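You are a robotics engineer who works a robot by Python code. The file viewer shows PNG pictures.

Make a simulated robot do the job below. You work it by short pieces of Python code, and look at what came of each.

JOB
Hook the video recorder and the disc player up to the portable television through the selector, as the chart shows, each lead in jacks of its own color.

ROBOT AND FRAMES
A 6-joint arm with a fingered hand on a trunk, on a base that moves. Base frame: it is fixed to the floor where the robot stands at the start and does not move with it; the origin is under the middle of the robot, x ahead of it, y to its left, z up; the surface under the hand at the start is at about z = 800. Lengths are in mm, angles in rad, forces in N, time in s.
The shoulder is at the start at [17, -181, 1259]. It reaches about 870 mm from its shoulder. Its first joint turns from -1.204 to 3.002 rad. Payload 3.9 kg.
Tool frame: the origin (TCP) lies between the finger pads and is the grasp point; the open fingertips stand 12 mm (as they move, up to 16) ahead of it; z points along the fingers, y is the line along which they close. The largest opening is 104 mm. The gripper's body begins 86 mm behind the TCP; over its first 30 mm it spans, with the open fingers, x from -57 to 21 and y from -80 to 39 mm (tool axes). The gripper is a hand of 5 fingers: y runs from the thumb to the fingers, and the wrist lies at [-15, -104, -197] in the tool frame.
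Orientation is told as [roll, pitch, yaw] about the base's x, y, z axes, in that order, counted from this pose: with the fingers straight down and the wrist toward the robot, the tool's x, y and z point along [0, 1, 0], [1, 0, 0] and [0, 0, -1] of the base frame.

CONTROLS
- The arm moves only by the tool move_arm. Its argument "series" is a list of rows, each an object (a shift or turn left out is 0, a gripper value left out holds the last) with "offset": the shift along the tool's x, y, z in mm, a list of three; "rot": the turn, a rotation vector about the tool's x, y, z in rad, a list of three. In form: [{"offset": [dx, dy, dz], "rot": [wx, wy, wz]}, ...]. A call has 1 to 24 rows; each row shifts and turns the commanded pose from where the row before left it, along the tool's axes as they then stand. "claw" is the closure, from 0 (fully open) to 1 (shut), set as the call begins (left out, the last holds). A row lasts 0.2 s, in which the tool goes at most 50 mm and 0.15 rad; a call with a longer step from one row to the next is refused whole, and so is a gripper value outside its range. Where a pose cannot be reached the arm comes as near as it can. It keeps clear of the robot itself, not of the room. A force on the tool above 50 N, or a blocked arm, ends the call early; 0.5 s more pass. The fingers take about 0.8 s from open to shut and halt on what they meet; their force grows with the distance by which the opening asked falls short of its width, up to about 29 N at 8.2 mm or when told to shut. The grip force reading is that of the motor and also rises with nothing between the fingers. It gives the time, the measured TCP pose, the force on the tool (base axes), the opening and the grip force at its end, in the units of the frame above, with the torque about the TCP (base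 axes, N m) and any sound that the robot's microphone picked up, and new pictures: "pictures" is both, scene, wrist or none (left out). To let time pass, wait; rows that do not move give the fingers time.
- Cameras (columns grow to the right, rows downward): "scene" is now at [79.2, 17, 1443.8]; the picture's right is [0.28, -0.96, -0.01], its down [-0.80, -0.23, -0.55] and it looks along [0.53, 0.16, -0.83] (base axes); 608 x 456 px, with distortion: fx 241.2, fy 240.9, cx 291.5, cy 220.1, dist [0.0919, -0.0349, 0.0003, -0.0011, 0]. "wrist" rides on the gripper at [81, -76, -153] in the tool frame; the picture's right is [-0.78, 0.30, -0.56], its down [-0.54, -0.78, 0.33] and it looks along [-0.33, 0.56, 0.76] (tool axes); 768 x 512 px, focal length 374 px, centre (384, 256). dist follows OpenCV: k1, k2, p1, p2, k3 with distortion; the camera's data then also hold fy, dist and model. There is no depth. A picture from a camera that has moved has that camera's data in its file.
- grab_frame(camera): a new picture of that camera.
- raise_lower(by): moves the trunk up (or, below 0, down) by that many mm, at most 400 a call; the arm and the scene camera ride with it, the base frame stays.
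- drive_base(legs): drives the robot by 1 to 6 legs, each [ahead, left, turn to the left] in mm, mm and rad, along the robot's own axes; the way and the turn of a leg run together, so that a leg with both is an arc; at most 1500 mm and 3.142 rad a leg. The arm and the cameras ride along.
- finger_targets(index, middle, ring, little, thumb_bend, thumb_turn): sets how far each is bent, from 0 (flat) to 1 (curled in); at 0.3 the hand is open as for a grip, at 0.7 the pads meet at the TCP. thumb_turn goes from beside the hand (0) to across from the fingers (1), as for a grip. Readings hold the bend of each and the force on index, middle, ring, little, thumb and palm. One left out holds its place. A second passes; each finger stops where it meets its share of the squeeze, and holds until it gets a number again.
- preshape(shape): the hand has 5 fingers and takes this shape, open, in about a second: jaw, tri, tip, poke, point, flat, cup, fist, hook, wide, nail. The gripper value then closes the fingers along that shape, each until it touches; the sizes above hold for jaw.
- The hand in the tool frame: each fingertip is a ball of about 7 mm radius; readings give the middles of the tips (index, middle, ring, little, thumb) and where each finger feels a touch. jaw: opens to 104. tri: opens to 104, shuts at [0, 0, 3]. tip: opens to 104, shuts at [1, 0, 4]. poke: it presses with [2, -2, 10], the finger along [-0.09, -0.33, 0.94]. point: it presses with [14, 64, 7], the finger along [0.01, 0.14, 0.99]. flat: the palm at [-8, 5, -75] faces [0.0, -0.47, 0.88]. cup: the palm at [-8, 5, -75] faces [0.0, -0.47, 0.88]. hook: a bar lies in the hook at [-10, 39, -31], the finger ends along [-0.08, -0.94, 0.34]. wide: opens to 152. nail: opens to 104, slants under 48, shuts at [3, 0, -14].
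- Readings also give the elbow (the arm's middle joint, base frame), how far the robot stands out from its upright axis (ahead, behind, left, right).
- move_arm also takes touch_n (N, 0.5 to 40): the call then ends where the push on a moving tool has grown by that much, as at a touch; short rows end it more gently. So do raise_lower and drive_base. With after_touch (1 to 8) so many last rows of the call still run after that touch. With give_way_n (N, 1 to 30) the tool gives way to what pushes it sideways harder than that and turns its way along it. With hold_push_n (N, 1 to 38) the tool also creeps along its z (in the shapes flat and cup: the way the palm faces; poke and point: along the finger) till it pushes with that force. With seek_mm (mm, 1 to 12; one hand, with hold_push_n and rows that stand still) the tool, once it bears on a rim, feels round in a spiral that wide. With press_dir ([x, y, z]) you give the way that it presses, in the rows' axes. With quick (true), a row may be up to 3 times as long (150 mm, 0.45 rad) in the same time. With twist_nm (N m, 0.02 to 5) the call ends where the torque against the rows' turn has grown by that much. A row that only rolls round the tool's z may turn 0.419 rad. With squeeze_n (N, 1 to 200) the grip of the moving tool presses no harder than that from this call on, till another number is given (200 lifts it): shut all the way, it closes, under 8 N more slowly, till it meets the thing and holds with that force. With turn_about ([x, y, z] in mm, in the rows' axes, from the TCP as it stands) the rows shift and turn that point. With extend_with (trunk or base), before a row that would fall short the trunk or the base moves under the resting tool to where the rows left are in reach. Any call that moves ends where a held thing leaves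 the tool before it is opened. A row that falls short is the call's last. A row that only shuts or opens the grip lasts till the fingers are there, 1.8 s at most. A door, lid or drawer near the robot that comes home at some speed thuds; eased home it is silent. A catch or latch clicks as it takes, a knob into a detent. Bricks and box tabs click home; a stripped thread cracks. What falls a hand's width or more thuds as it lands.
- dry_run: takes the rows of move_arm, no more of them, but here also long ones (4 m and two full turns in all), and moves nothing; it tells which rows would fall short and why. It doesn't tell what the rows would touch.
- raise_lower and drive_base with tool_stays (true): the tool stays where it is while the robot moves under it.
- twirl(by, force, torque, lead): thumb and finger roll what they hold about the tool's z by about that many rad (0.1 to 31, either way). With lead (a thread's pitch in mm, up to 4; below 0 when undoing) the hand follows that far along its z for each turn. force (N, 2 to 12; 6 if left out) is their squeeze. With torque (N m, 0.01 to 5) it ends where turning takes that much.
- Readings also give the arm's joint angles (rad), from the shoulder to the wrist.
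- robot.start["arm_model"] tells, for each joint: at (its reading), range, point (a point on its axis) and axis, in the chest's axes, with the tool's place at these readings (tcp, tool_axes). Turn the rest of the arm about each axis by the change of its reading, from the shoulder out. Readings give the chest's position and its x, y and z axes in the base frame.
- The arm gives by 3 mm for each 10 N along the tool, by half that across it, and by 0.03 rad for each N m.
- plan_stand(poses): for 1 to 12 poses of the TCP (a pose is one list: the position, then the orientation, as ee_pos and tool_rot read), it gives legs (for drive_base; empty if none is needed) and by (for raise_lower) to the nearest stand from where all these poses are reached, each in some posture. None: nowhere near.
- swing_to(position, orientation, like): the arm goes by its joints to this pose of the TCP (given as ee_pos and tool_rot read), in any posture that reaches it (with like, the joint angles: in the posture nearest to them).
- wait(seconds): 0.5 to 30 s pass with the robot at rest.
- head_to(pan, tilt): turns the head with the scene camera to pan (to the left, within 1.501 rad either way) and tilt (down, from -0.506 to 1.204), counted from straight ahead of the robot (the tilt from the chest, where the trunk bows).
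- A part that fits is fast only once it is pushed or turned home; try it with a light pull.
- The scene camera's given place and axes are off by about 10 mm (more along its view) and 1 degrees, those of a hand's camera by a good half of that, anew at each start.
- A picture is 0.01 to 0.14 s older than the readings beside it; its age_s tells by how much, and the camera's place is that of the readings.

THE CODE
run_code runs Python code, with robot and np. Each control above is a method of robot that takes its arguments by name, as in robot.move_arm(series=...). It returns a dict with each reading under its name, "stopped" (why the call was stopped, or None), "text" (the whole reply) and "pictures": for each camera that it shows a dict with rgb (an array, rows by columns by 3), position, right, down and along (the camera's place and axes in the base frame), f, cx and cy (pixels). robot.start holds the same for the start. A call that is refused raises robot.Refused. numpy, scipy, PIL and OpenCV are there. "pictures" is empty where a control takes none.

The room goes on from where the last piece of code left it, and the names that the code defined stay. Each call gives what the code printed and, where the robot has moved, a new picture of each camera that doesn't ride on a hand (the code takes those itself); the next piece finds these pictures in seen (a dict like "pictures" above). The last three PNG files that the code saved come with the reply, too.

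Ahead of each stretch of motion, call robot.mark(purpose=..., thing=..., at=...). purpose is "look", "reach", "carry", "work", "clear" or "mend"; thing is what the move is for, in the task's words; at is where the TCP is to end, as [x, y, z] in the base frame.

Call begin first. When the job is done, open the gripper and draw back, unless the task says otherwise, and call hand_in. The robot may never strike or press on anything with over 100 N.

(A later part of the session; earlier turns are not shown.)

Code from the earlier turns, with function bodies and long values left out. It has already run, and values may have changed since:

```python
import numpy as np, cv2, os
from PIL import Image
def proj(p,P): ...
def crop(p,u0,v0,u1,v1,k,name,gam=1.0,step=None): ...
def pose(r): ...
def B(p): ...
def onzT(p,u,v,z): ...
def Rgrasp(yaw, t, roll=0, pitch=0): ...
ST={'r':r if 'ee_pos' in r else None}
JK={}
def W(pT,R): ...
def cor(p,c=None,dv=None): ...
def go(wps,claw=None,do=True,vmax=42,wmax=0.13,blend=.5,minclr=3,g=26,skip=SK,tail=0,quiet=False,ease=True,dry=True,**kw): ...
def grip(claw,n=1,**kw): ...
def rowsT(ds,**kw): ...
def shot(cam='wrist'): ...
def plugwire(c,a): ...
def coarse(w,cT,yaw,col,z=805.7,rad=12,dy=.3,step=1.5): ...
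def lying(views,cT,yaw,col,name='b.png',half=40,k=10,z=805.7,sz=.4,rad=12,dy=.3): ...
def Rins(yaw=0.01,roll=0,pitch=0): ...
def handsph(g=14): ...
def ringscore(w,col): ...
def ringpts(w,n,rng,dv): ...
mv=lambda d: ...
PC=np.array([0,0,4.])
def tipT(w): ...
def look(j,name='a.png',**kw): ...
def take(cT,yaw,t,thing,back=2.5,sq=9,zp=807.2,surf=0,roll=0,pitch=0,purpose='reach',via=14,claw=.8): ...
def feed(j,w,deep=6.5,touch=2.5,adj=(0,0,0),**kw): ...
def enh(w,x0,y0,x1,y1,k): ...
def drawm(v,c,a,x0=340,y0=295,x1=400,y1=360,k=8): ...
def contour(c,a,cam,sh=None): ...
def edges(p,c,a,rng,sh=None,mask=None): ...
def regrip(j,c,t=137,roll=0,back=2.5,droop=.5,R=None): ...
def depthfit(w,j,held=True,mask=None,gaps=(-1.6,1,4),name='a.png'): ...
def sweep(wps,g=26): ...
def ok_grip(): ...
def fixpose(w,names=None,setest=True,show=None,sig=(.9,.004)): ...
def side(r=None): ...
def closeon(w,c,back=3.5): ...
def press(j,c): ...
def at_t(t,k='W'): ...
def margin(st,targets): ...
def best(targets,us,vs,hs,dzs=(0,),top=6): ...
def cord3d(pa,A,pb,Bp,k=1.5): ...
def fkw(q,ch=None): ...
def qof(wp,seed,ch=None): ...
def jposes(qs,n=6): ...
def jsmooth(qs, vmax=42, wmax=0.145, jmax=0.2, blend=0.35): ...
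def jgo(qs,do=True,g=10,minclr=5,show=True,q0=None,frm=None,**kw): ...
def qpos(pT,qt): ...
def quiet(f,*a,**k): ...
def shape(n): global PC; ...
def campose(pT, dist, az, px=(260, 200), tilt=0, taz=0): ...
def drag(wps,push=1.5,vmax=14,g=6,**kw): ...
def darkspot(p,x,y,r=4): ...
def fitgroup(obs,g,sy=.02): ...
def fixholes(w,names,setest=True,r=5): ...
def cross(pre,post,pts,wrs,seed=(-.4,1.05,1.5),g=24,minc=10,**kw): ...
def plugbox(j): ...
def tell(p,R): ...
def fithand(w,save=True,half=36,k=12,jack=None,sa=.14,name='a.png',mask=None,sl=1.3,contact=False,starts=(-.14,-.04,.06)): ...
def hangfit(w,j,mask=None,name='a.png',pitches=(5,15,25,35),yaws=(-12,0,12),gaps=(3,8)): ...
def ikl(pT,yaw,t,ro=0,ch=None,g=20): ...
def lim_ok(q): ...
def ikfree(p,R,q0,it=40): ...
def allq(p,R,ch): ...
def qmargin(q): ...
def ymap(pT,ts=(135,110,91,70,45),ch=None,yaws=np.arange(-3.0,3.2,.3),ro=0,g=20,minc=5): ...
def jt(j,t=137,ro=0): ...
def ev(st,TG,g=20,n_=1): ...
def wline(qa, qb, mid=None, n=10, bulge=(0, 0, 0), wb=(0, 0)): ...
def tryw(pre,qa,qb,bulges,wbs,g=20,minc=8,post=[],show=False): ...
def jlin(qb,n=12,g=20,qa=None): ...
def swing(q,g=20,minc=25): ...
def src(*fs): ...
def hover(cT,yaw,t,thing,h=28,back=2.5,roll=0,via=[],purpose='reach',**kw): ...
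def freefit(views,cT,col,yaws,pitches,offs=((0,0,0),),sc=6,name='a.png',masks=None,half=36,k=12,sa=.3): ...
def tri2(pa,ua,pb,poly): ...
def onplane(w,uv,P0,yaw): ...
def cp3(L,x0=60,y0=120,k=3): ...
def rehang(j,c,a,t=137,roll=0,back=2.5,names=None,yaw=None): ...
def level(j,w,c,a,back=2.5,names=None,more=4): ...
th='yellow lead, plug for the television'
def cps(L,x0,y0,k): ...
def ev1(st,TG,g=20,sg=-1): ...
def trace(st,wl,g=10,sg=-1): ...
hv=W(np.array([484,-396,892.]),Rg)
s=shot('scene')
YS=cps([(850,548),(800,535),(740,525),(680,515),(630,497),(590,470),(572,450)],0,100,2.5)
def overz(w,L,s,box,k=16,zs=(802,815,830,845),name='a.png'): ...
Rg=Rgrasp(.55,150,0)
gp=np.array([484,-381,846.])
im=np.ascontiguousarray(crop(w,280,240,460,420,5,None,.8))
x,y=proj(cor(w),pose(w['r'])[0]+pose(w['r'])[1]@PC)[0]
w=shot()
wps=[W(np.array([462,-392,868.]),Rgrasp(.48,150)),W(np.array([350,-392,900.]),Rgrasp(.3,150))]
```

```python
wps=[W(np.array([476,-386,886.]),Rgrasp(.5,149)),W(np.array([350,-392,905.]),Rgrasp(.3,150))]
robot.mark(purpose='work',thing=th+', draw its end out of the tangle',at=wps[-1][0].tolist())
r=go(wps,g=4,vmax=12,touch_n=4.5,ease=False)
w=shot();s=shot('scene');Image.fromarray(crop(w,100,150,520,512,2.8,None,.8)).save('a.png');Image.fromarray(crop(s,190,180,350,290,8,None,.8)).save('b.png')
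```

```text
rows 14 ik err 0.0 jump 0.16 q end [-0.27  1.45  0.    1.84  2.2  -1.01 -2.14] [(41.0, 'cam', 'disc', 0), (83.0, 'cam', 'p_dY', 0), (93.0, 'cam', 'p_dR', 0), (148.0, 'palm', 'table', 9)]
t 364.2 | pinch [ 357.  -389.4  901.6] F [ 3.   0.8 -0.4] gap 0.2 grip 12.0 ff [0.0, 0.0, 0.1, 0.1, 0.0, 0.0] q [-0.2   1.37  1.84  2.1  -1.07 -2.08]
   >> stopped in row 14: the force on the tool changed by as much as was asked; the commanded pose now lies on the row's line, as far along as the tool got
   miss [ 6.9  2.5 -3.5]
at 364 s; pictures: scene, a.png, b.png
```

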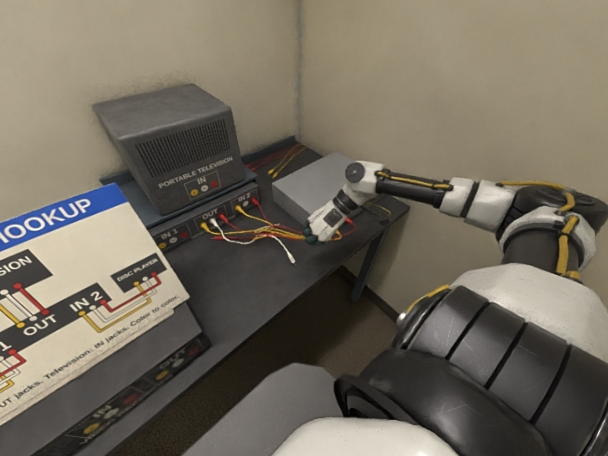

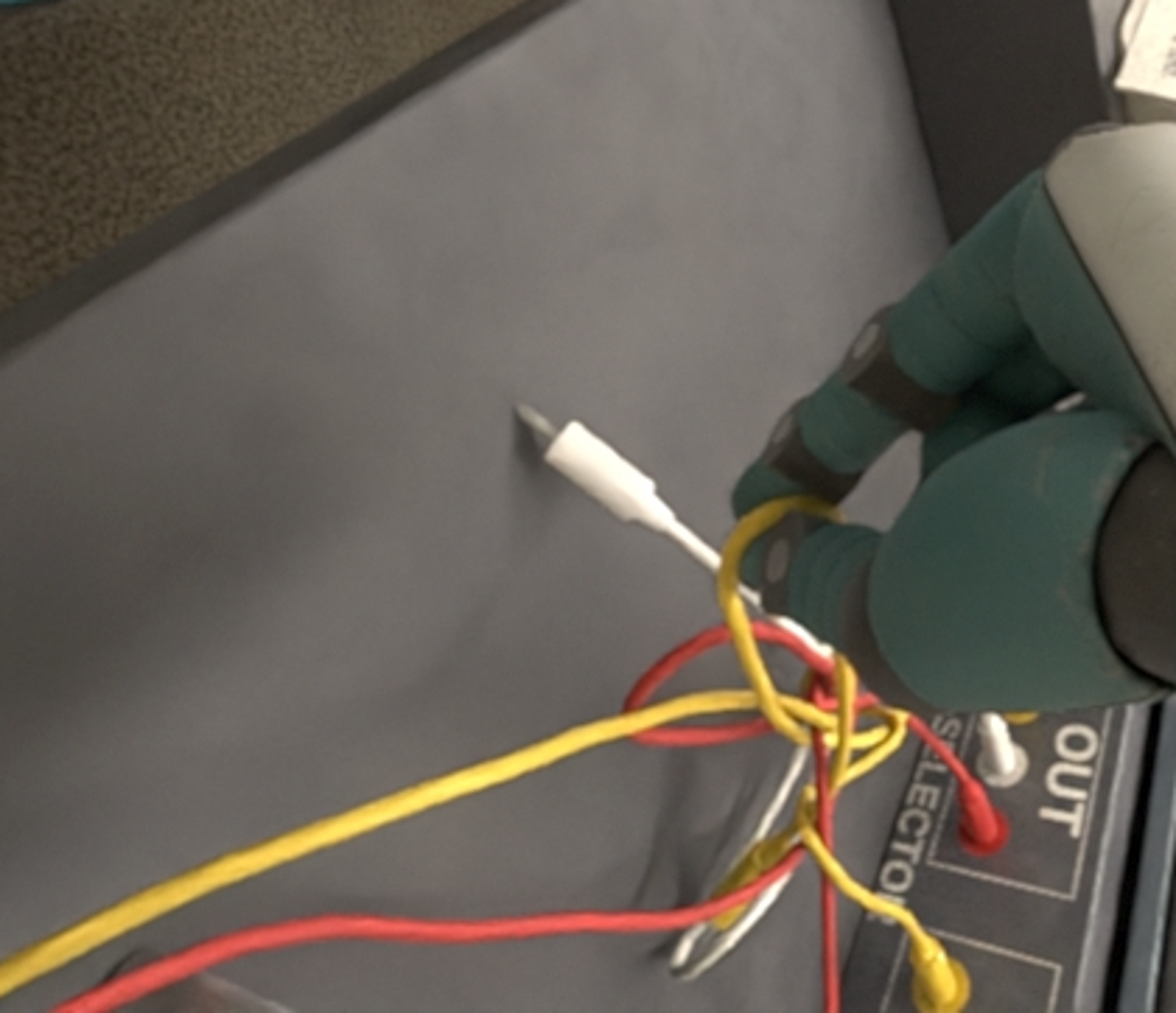

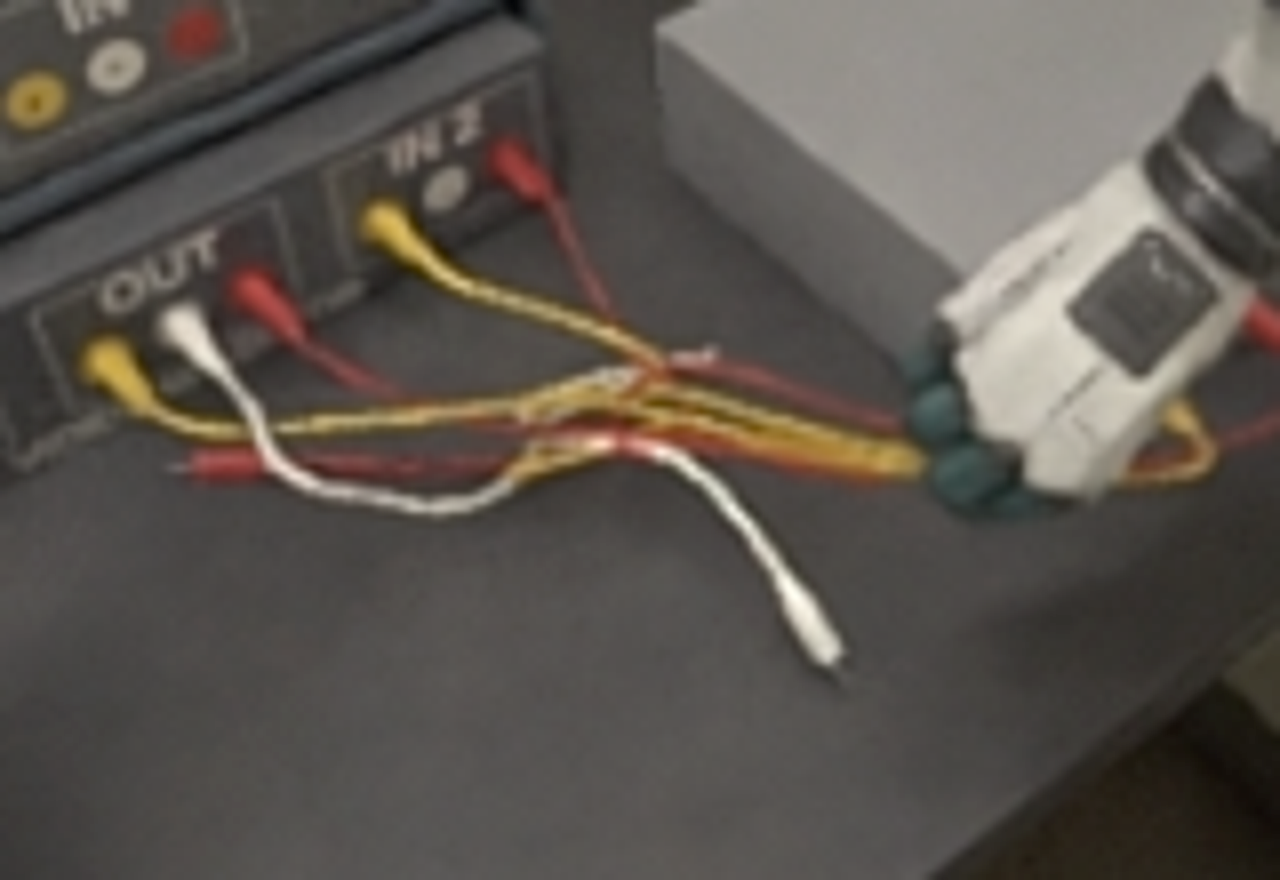

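```python
Image.fromarray(crop(w,310,360,460,512,8,None,.7)).save('a.png')
Image.fromarray(crop(s,240,210,310,255,18,None,.7)).save('b.png')
```

```text
at 364 s; pictures: a.png, b.png
```

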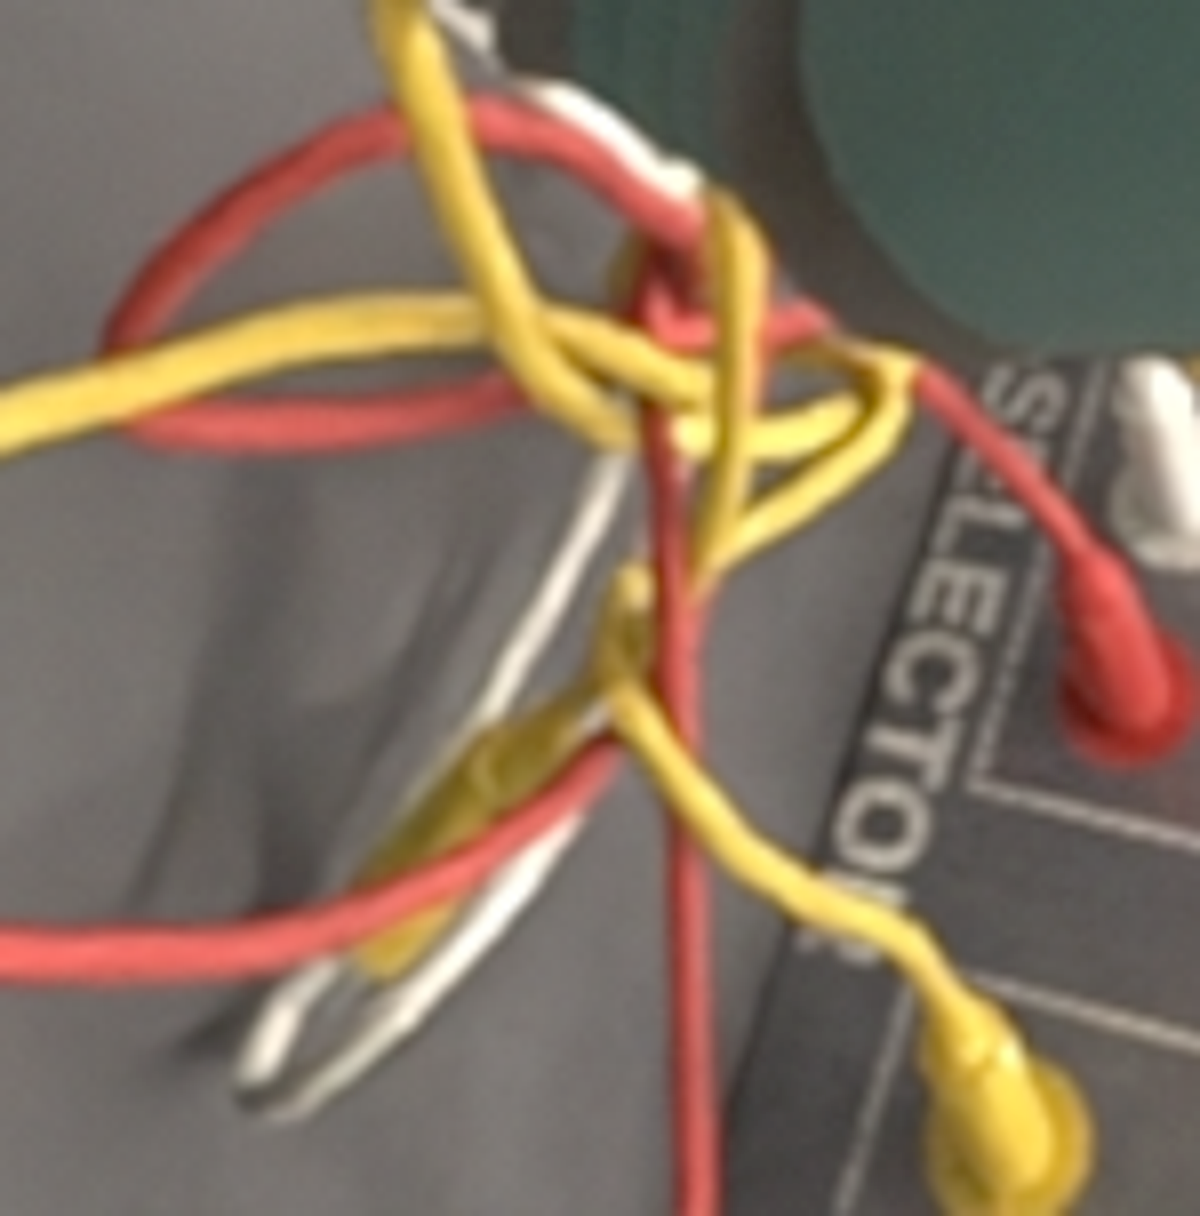

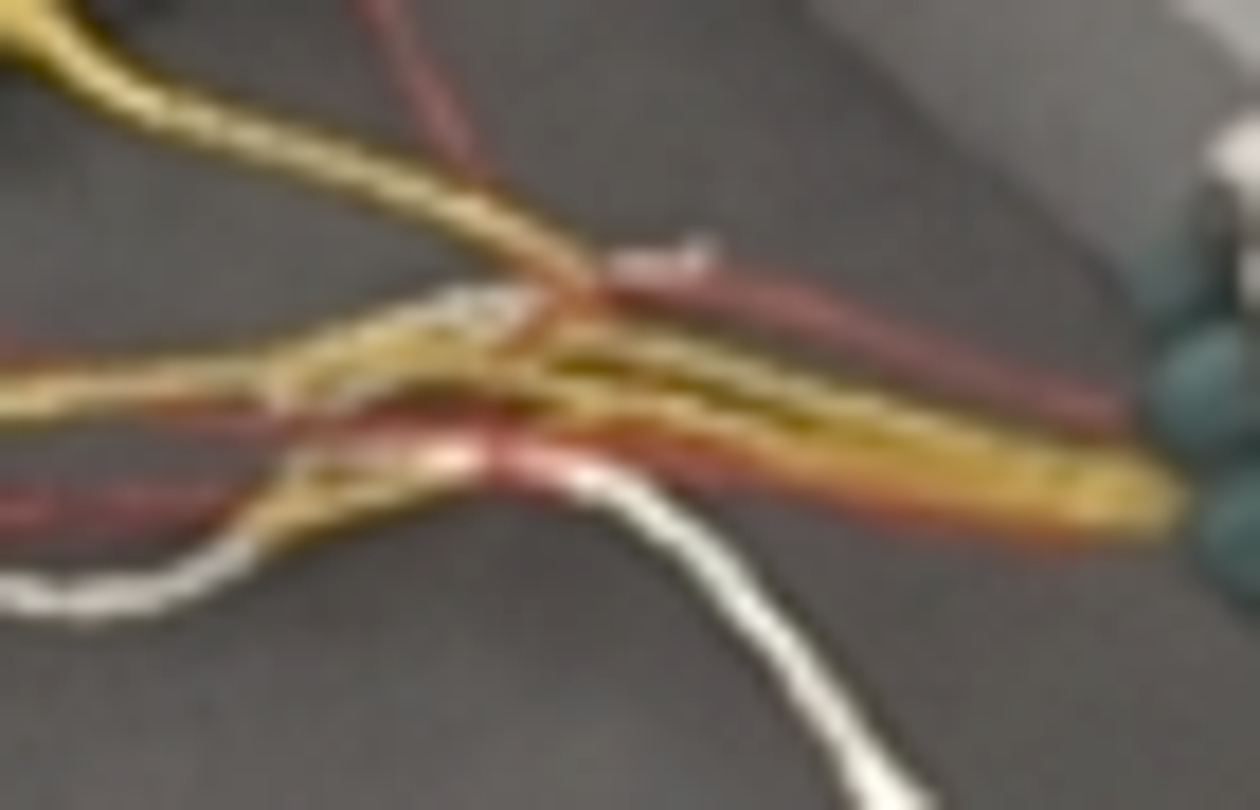

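```python
ST['est']=pose(ST['r'])
robot.mark(purpose='work',thing=th+', second pull',at=hv[0].tolist())
r=go([W(np.array([405,-415,880.]),Rgrasp(.38,150))],g=4,vmax=20)
grip(.8)
r=go([W(np.array([418,-412,905.]),Rgrasp(.4,151)),hv],g=20,vmax=25)
w=shot();s=shot('scene');Image.fromarray(crop(w,100,150,480,512,3,None,.8)).save('a.png');Image.fromarray(crop(s,190,180,350,290,8,None,.8)).save('b.png')
```

```text
rows 5 ik err 0.0 jump 0.13 q end [ 0.22  0.94  0.    1.52  1.73 -1.58 -2.11] [(33.0, 'thb', 'disc', 4), (90.0, 'thb', 'p_dY', 4), (124.0, 'cam', 'p_dR', 4), (137.0, 'palm', 'table', 2)]
t 365.8 | pinch [ 405.7 -416.5  881.9] F [-0.9 -0.2 -0.2] gap 0.2 grip 12.4 ff [0.0, 0.0, 0.1, 0.1, 0.1, 0.0] q [ 0.22  0.95  1.54  1.73 -1.57 -2.09]
t 367.5 | pinch [ 405.6 -417.3  881.5] F [-0.2  0.1 -0.2] gap 21.8 grip 0.0 ff [0.0, 0.1, 0.0, 0.1, 0.0, 0.1] q [ 0.22  0.95  1.54  1.73 -1.57 -2.09]
rows 6 ik err 0.0 jump 0.1 q end [ 0.62  0.65  0.    1.22  1.38 -1.83 -2.13] [(37.0, 'thb', 'disc', 0), (95.0, 'thb', 'p_dY', 0), (132.0, 'cam', 'p_dR', 0)]
t 369.3 | pinch [ 483.8 -397.5  891.2] F [-0.4 -0.5  0.8] gap 21.8 grip 0.1 ff [0.0, 0.0, 0.0, 0.0, 0.0, 0.0] q [ 0.61  0.65  1.24  1.38 -1.83 -2.11]
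at 369 s; pictures: scene, a.png, b.png
```

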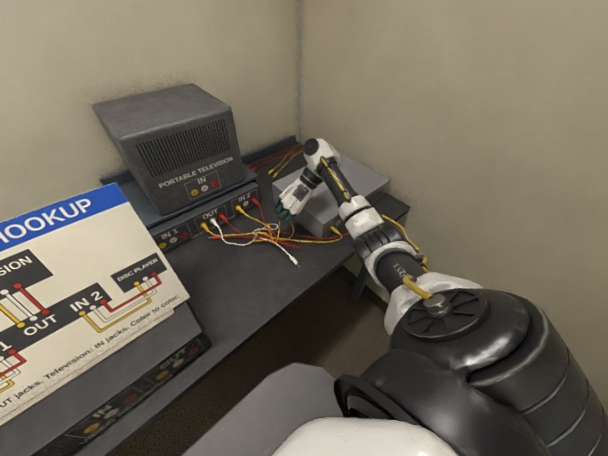

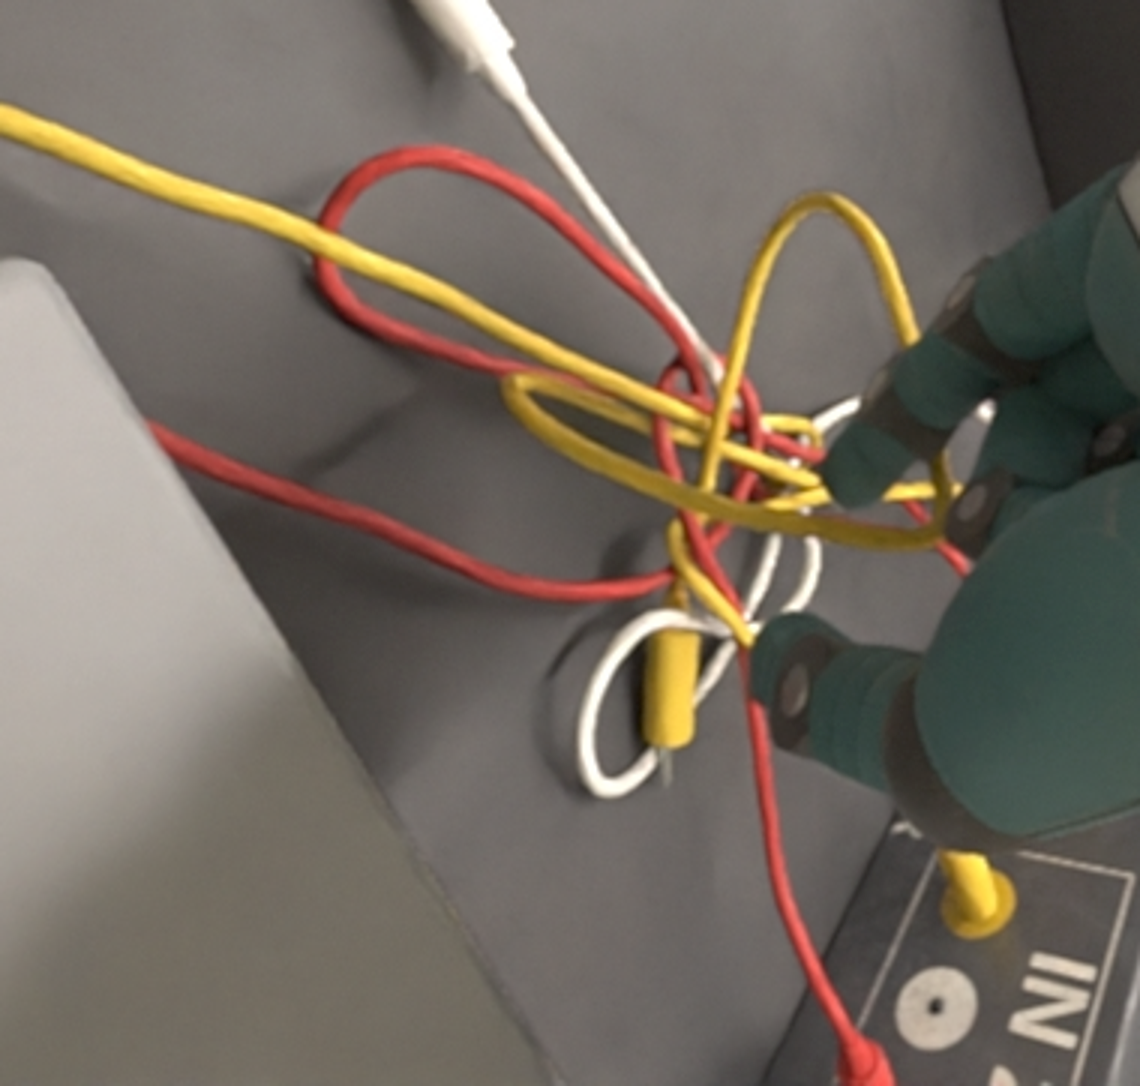

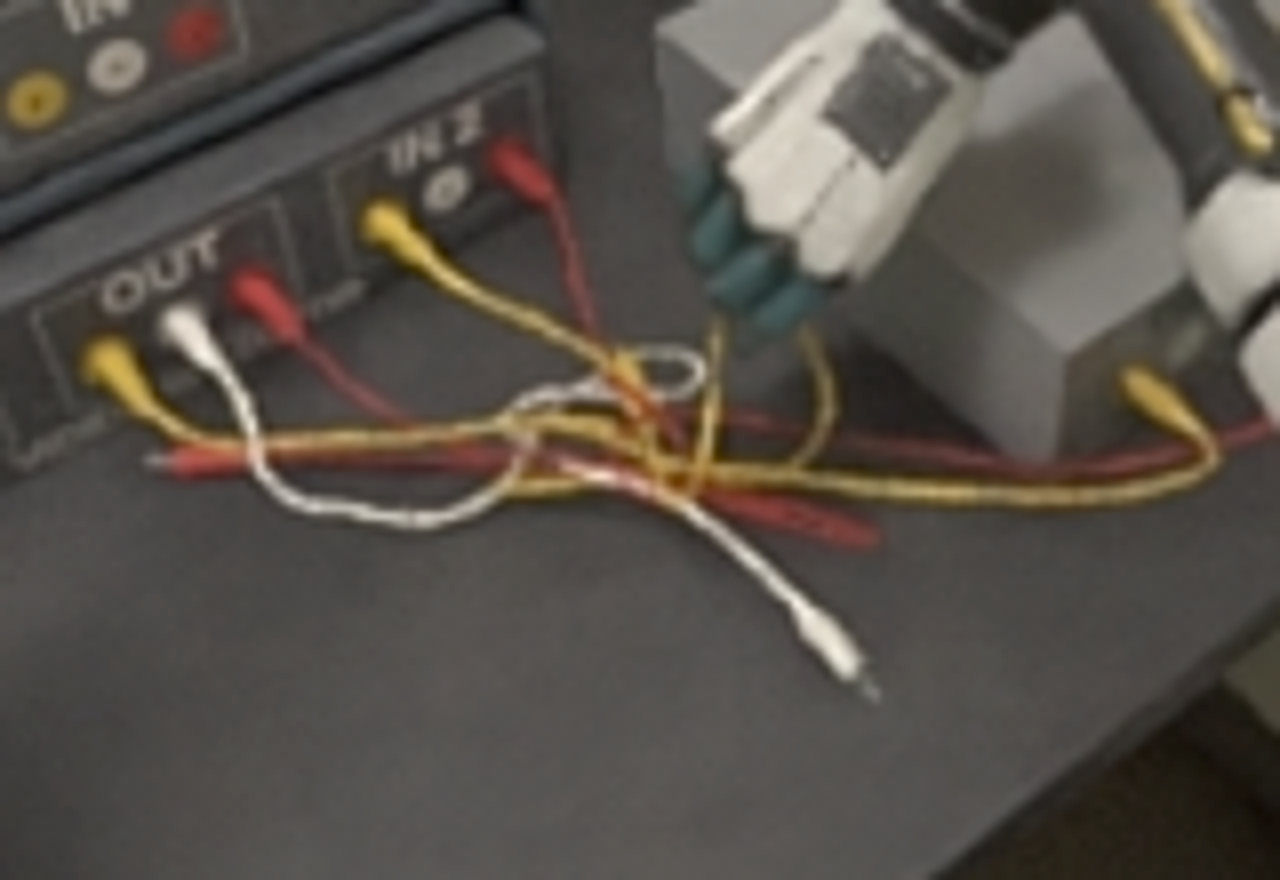

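```python
YS=cps([(708,490),(720,430),(738,350),(760,270),(790,215),(825,200),(870,240),(905,325)],100,150,3)
overz(w,YS,s,(245,205,315,265),k=16,zs=(815,830,845,860,875))
cY,yY,pY=freefit([w],onzT(w,100+670/3,150+685/3,812),'Y',[-.6,-.9],[0,-.2],name='b.png',sc=8)
```

```text
[336. 313.] [[513.0, -342.0], [501.0, -357.0], [490.0, -373.0], [479.0, -388.0], [468.0, -403.0]]
[340. 293.] [[503.0, -330.0], [492.0, -346.0], [482.0, -362.0], [471.0, -379.0], [461.0, -395.0]]
[346. 266.] [[489.0, -313.0], [480.0, -330.0], [470.0, -348.0], [461.0, -365.0], [452.0, -383.0]]
[353. 240.] [[475.0, -292.0], [467.0, -311.0], [459.0, -331.0], [451.0, -350.0], [443.0, -369.0]]
[363. 221.] [[468.0, -270.0], [461.0, -292.0], [453.0, -313.0], [445.0, -334.0], [438.0, -355.0]]
[375. 216.] [[472.0, -251.0], [464.0, -273.0], [456.0, -296.0], [448.0, -319.0], [440.0, -342.0]]
[390. 230.] [[493.0, -233.0], [484.0, -257.0], [474.0, -281.0], [464.0, -306.0], [455.0, -330.0]]
[401. 258.] [[528.0, -227.0], [515.0, -252.0], [502.0, -277.0], [490.0, -301.0], [477.0, -326.0]]
48.2 [ 548.4 -374.4  809.9] yaw,pitch [-0.32 -0.28]
47.2 [ 548.3 -375.1  810.5] yaw,pitch [-0.24 -0.37]
44.1 [ 545.9 -375.6  812. ] yaw,pitch [-0.6  -0.08]
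44.0 [ 547.2 -376.9  812.2] yaw,pitch [-0.95  0.21]
at 369 s; pictures: a.png, b.png
```

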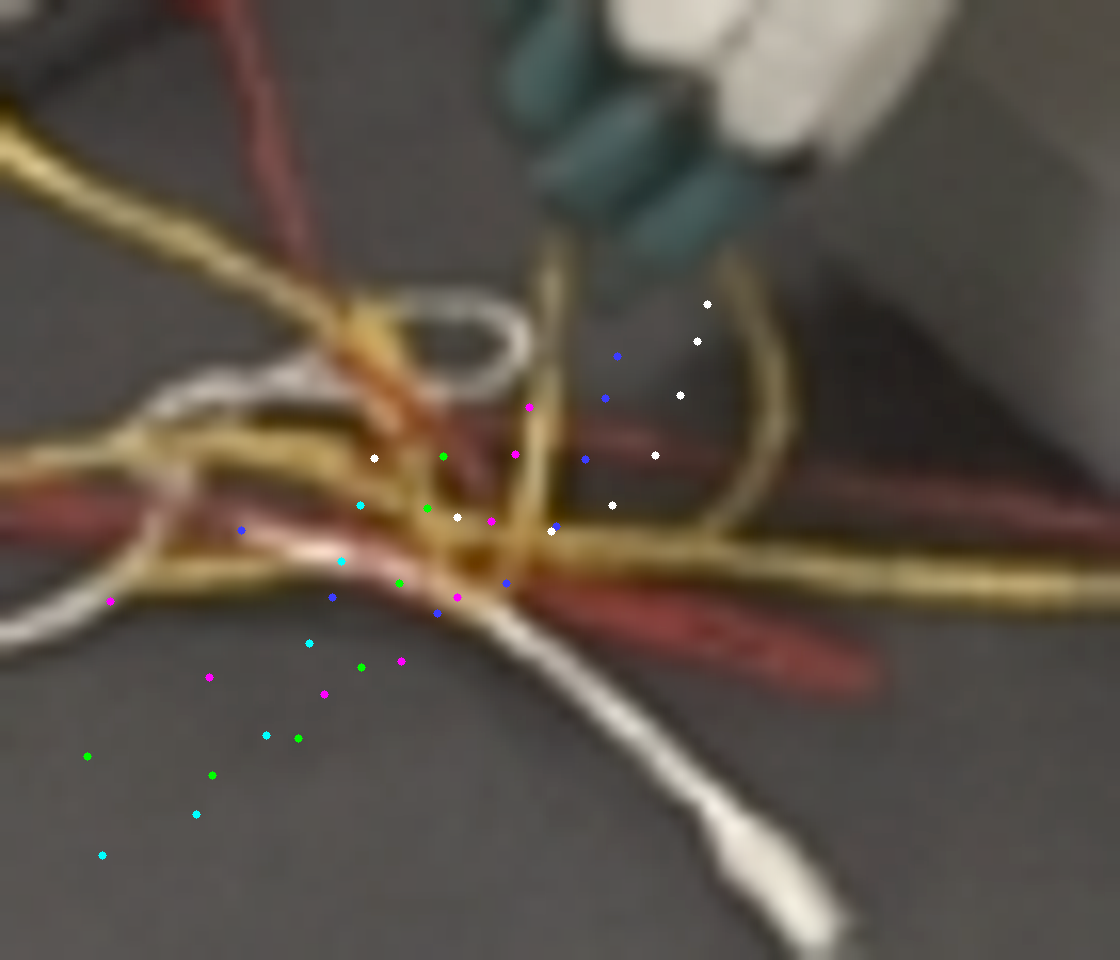

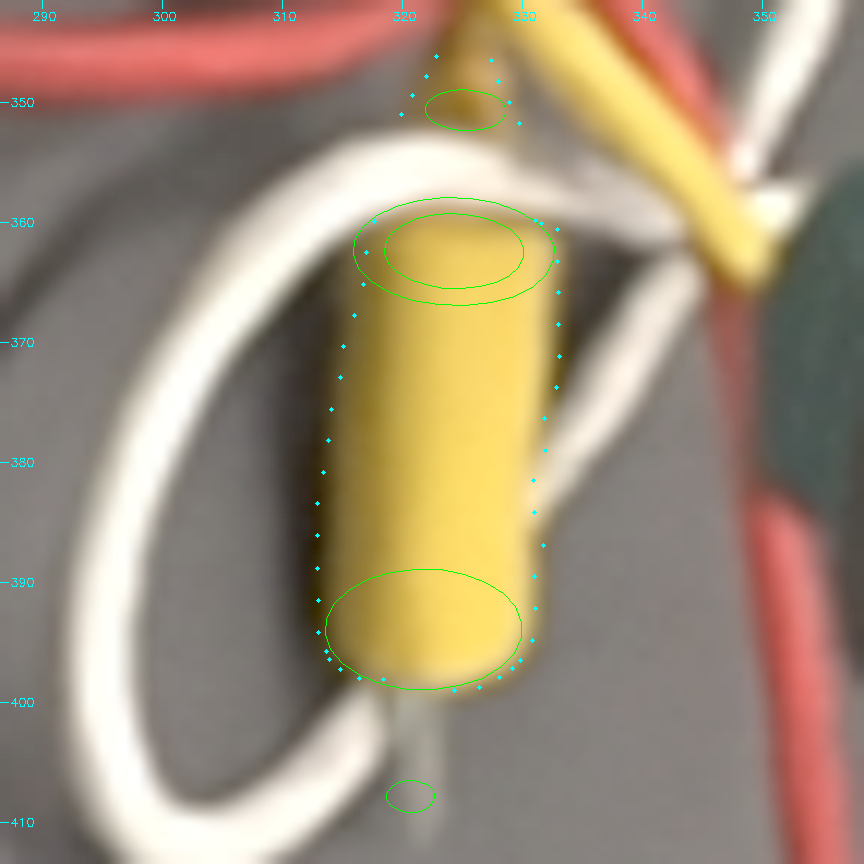

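```python
overz(w,cps([(530,110),(580,185),(630,255),(680,325),(715,370)],100,150,3),s,(245,205,315,275),k=14,zs=(808,820,832,844),name='a.png')
overz(w,cps([(420,155),(500,185),(570,235),(640,295),(685,345)],100,150,3),s,(245,205,315,275),k=14,zs=(808,820,832,844),name='b.png')
```

```text
[276. 186.] [[411.0, -342.0], [409.0, -354.0], [406.0, -366.0], [404.0, -377.0]]
[293. 211.] [[431.0, -337.0], [427.0, -349.0], [424.0, -361.0], [421.0, -373.0]]
[310. 235.] [[452.0, -330.0], [447.0, -342.0], [443.0, -355.0], [438.0, -367.0]]
[326. 258.] [[476.0, -322.0], [469.0, -335.0], [463.0, -348.0], [457.0, -361.0]]
[338. 273.] [[493.0, -316.0], [485.0, -329.0], [478.0, -343.0], [471.0, -356.0]]
[240. 201.] [[409.0, -375.0], [407.0, -384.0], [405.0, -394.0], [403.0, -403.0]]
[266. 211.] [[422.0, -359.0], [419.0, -369.0], [416.0, -380.0], [413.0, -391.0]]
[290. 228.] [[440.0, -346.0], [436.0, -357.0], [432.0, -368.0], [428.0, -380.0]]
[313. 248.] [[462.0, -332.0], [457.0, -344.0], [451.0, -356.0], [446.0, -369.0]]
[328. 265.] [[481.0, -323.0], [474.0, -336.0], [468.0, -349.0], [461.0, -362.0]]
at 369 s; pictures: a.png, b.png
```

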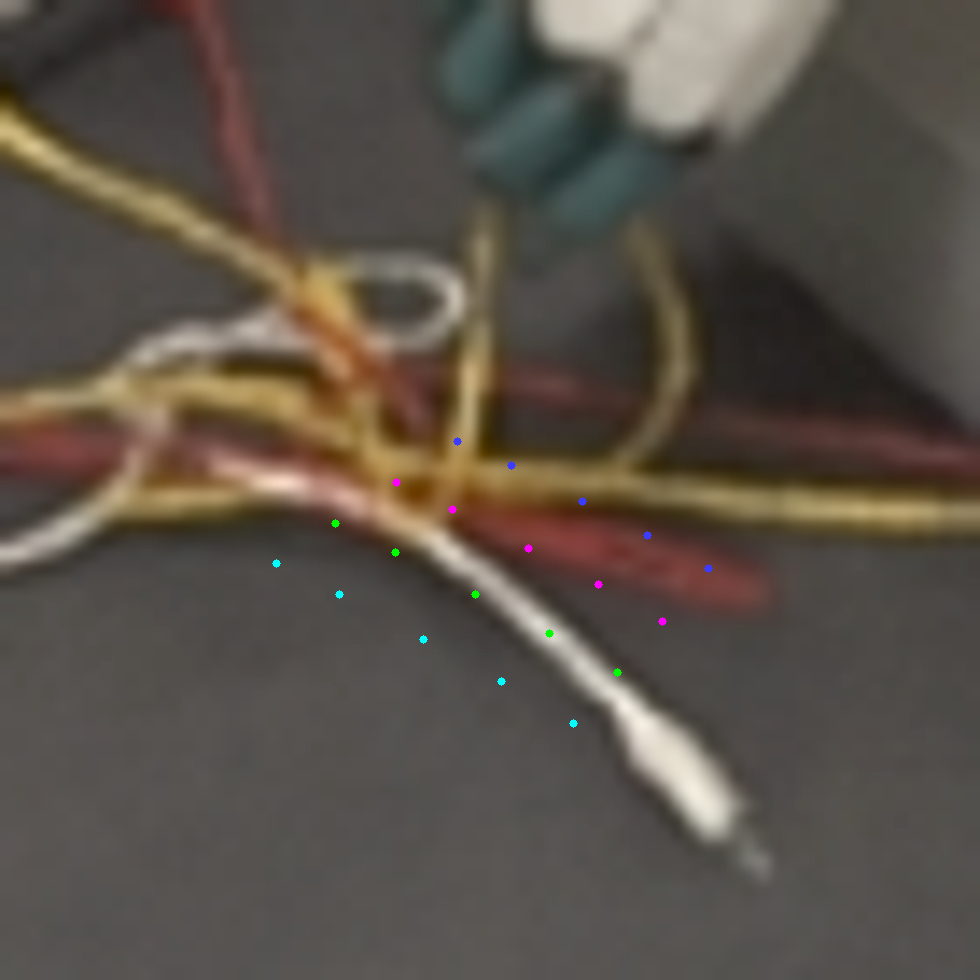

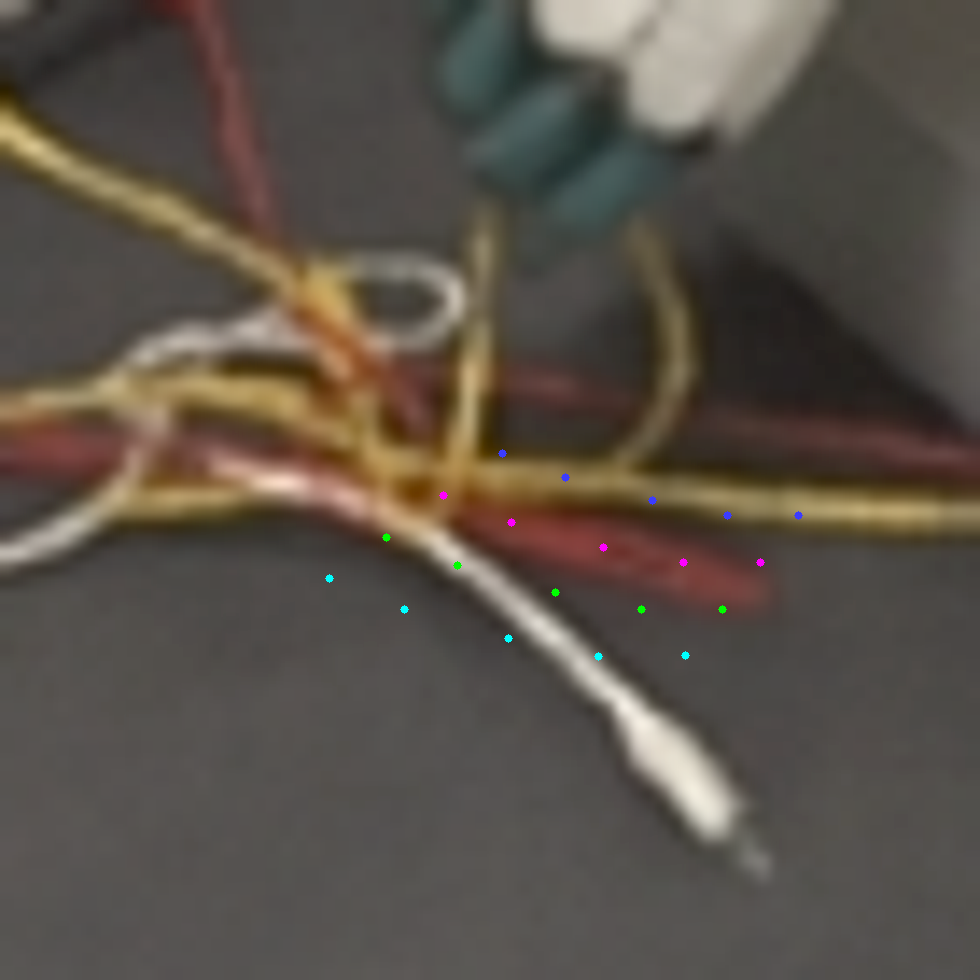

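```python
Rg=Rgrasp(-.3,150,0)
r=go([W(np.array([466,-398,916.]),Rgrasp(.3,151)),W(np.array([440,-340,915.]),Rg)],g=20,vmax=25)
w=shot();s=shot('scene');Image.fromarray(crop(w,100,150,480,512,3,None,.8)).save('a.png');Image.fromarray(crop(s,190,180,350,290,8,None,.8)).save('b.png')
```

```text
rows 8 ik err 0.0 jump 0.18 q end [ 0.01  0.86  0.    2.06  1.17 -1.09 -1.11] [(57.0, 'thb', 'disc', 0), (133.0, 'cam', 'p_dY', 0), (142.0, 'cam', 'p_dR', 0), (165.0, 'palm', 'table', 6)]
t 371.4 | pinch [ 439.1 -340.5  914.8] F [ 0.8 -0.8 -0.3] gap 21.8 grip 0.1 ff [0.0, 0.0, 0.1, 0.0, 0.0, 0.1] q [ 0.01  0.86  2.07  1.16 -1.1  -1.09]
at 371 s; pictures: scene, a.png, b.png
```

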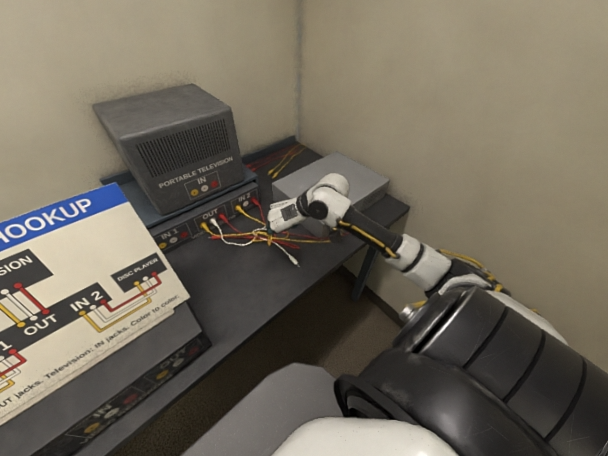

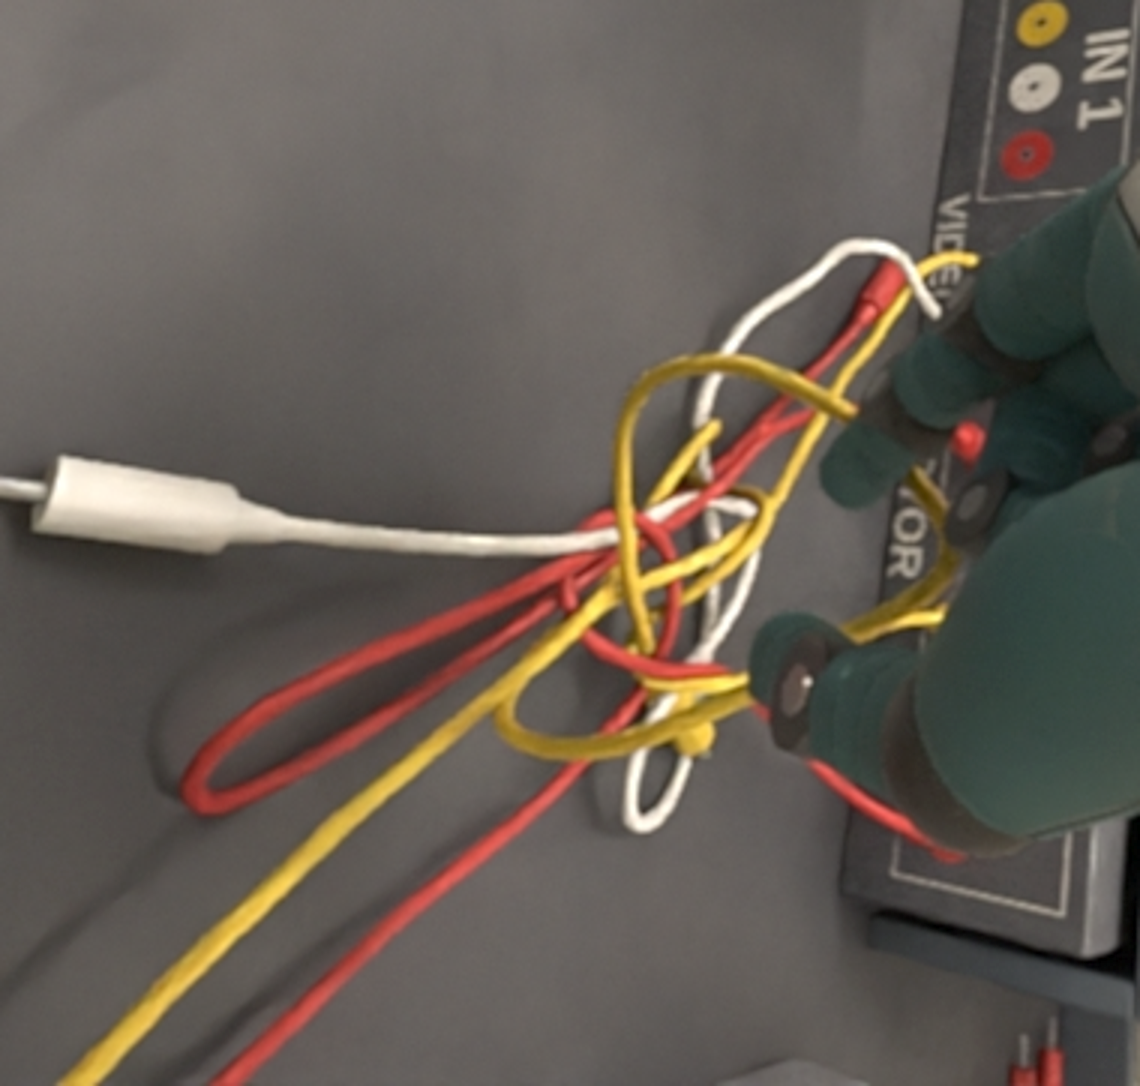

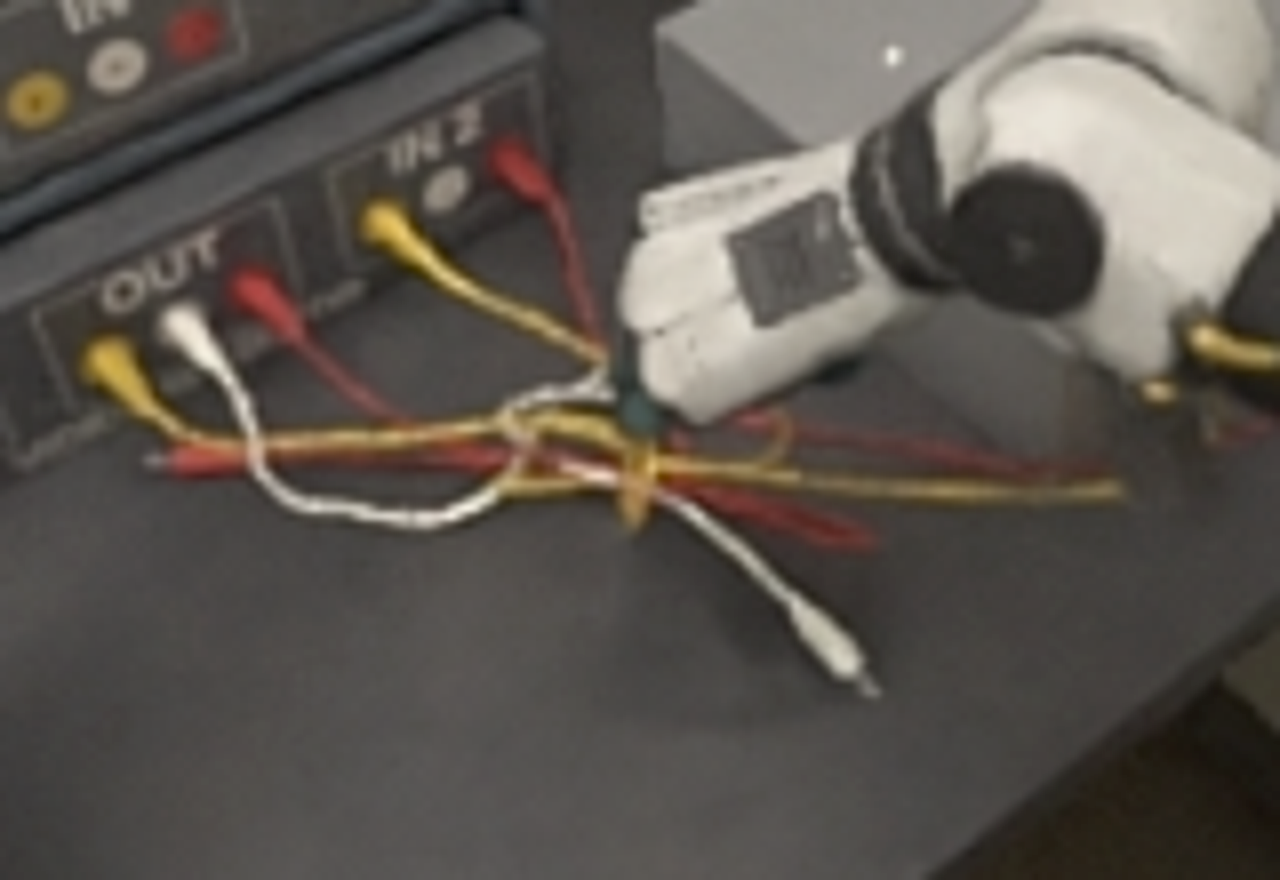

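```python
w1=w;s1=s
Rg=Rgrasp(-.3,136,0)
r=go([W(np.array([412,-328,912.]),Rgrasp(-.3,144)),W(np.array([408,-305,884.]),Rg)],g=20,vmax=20)
w=shot();s=shot('scene');Image.fromarray(crop(w,200,150,500,450,3.6,None,.8)).save('a.png');Image.fromarray(crop(s,190,180,350,290,8,None,.8)).save('b.png')
```

```text
rows 5 ik err 0.0 jump 0.14 q end [-0.28  0.73  0.    2.21  0.84 -0.8  -1.18] [(121.0, 'palm', 'table', 4), (124.0, 'thb', 'disc', 0), (179.0, 'thb', 'p_dY', 0)]
t 373.5 | pinch [ 408.  -305.1  884.3] F [-0.2 -0.6  0.5] gap 21.8 grip 0.1 ff [0.0, 0.1, 0.0, 0.0, 0.0, 0.0] q [-0.28  0.72  2.23  0.83 -0.83 -1.18]
at 374 s; pictures: scene, a.png, b.png
```

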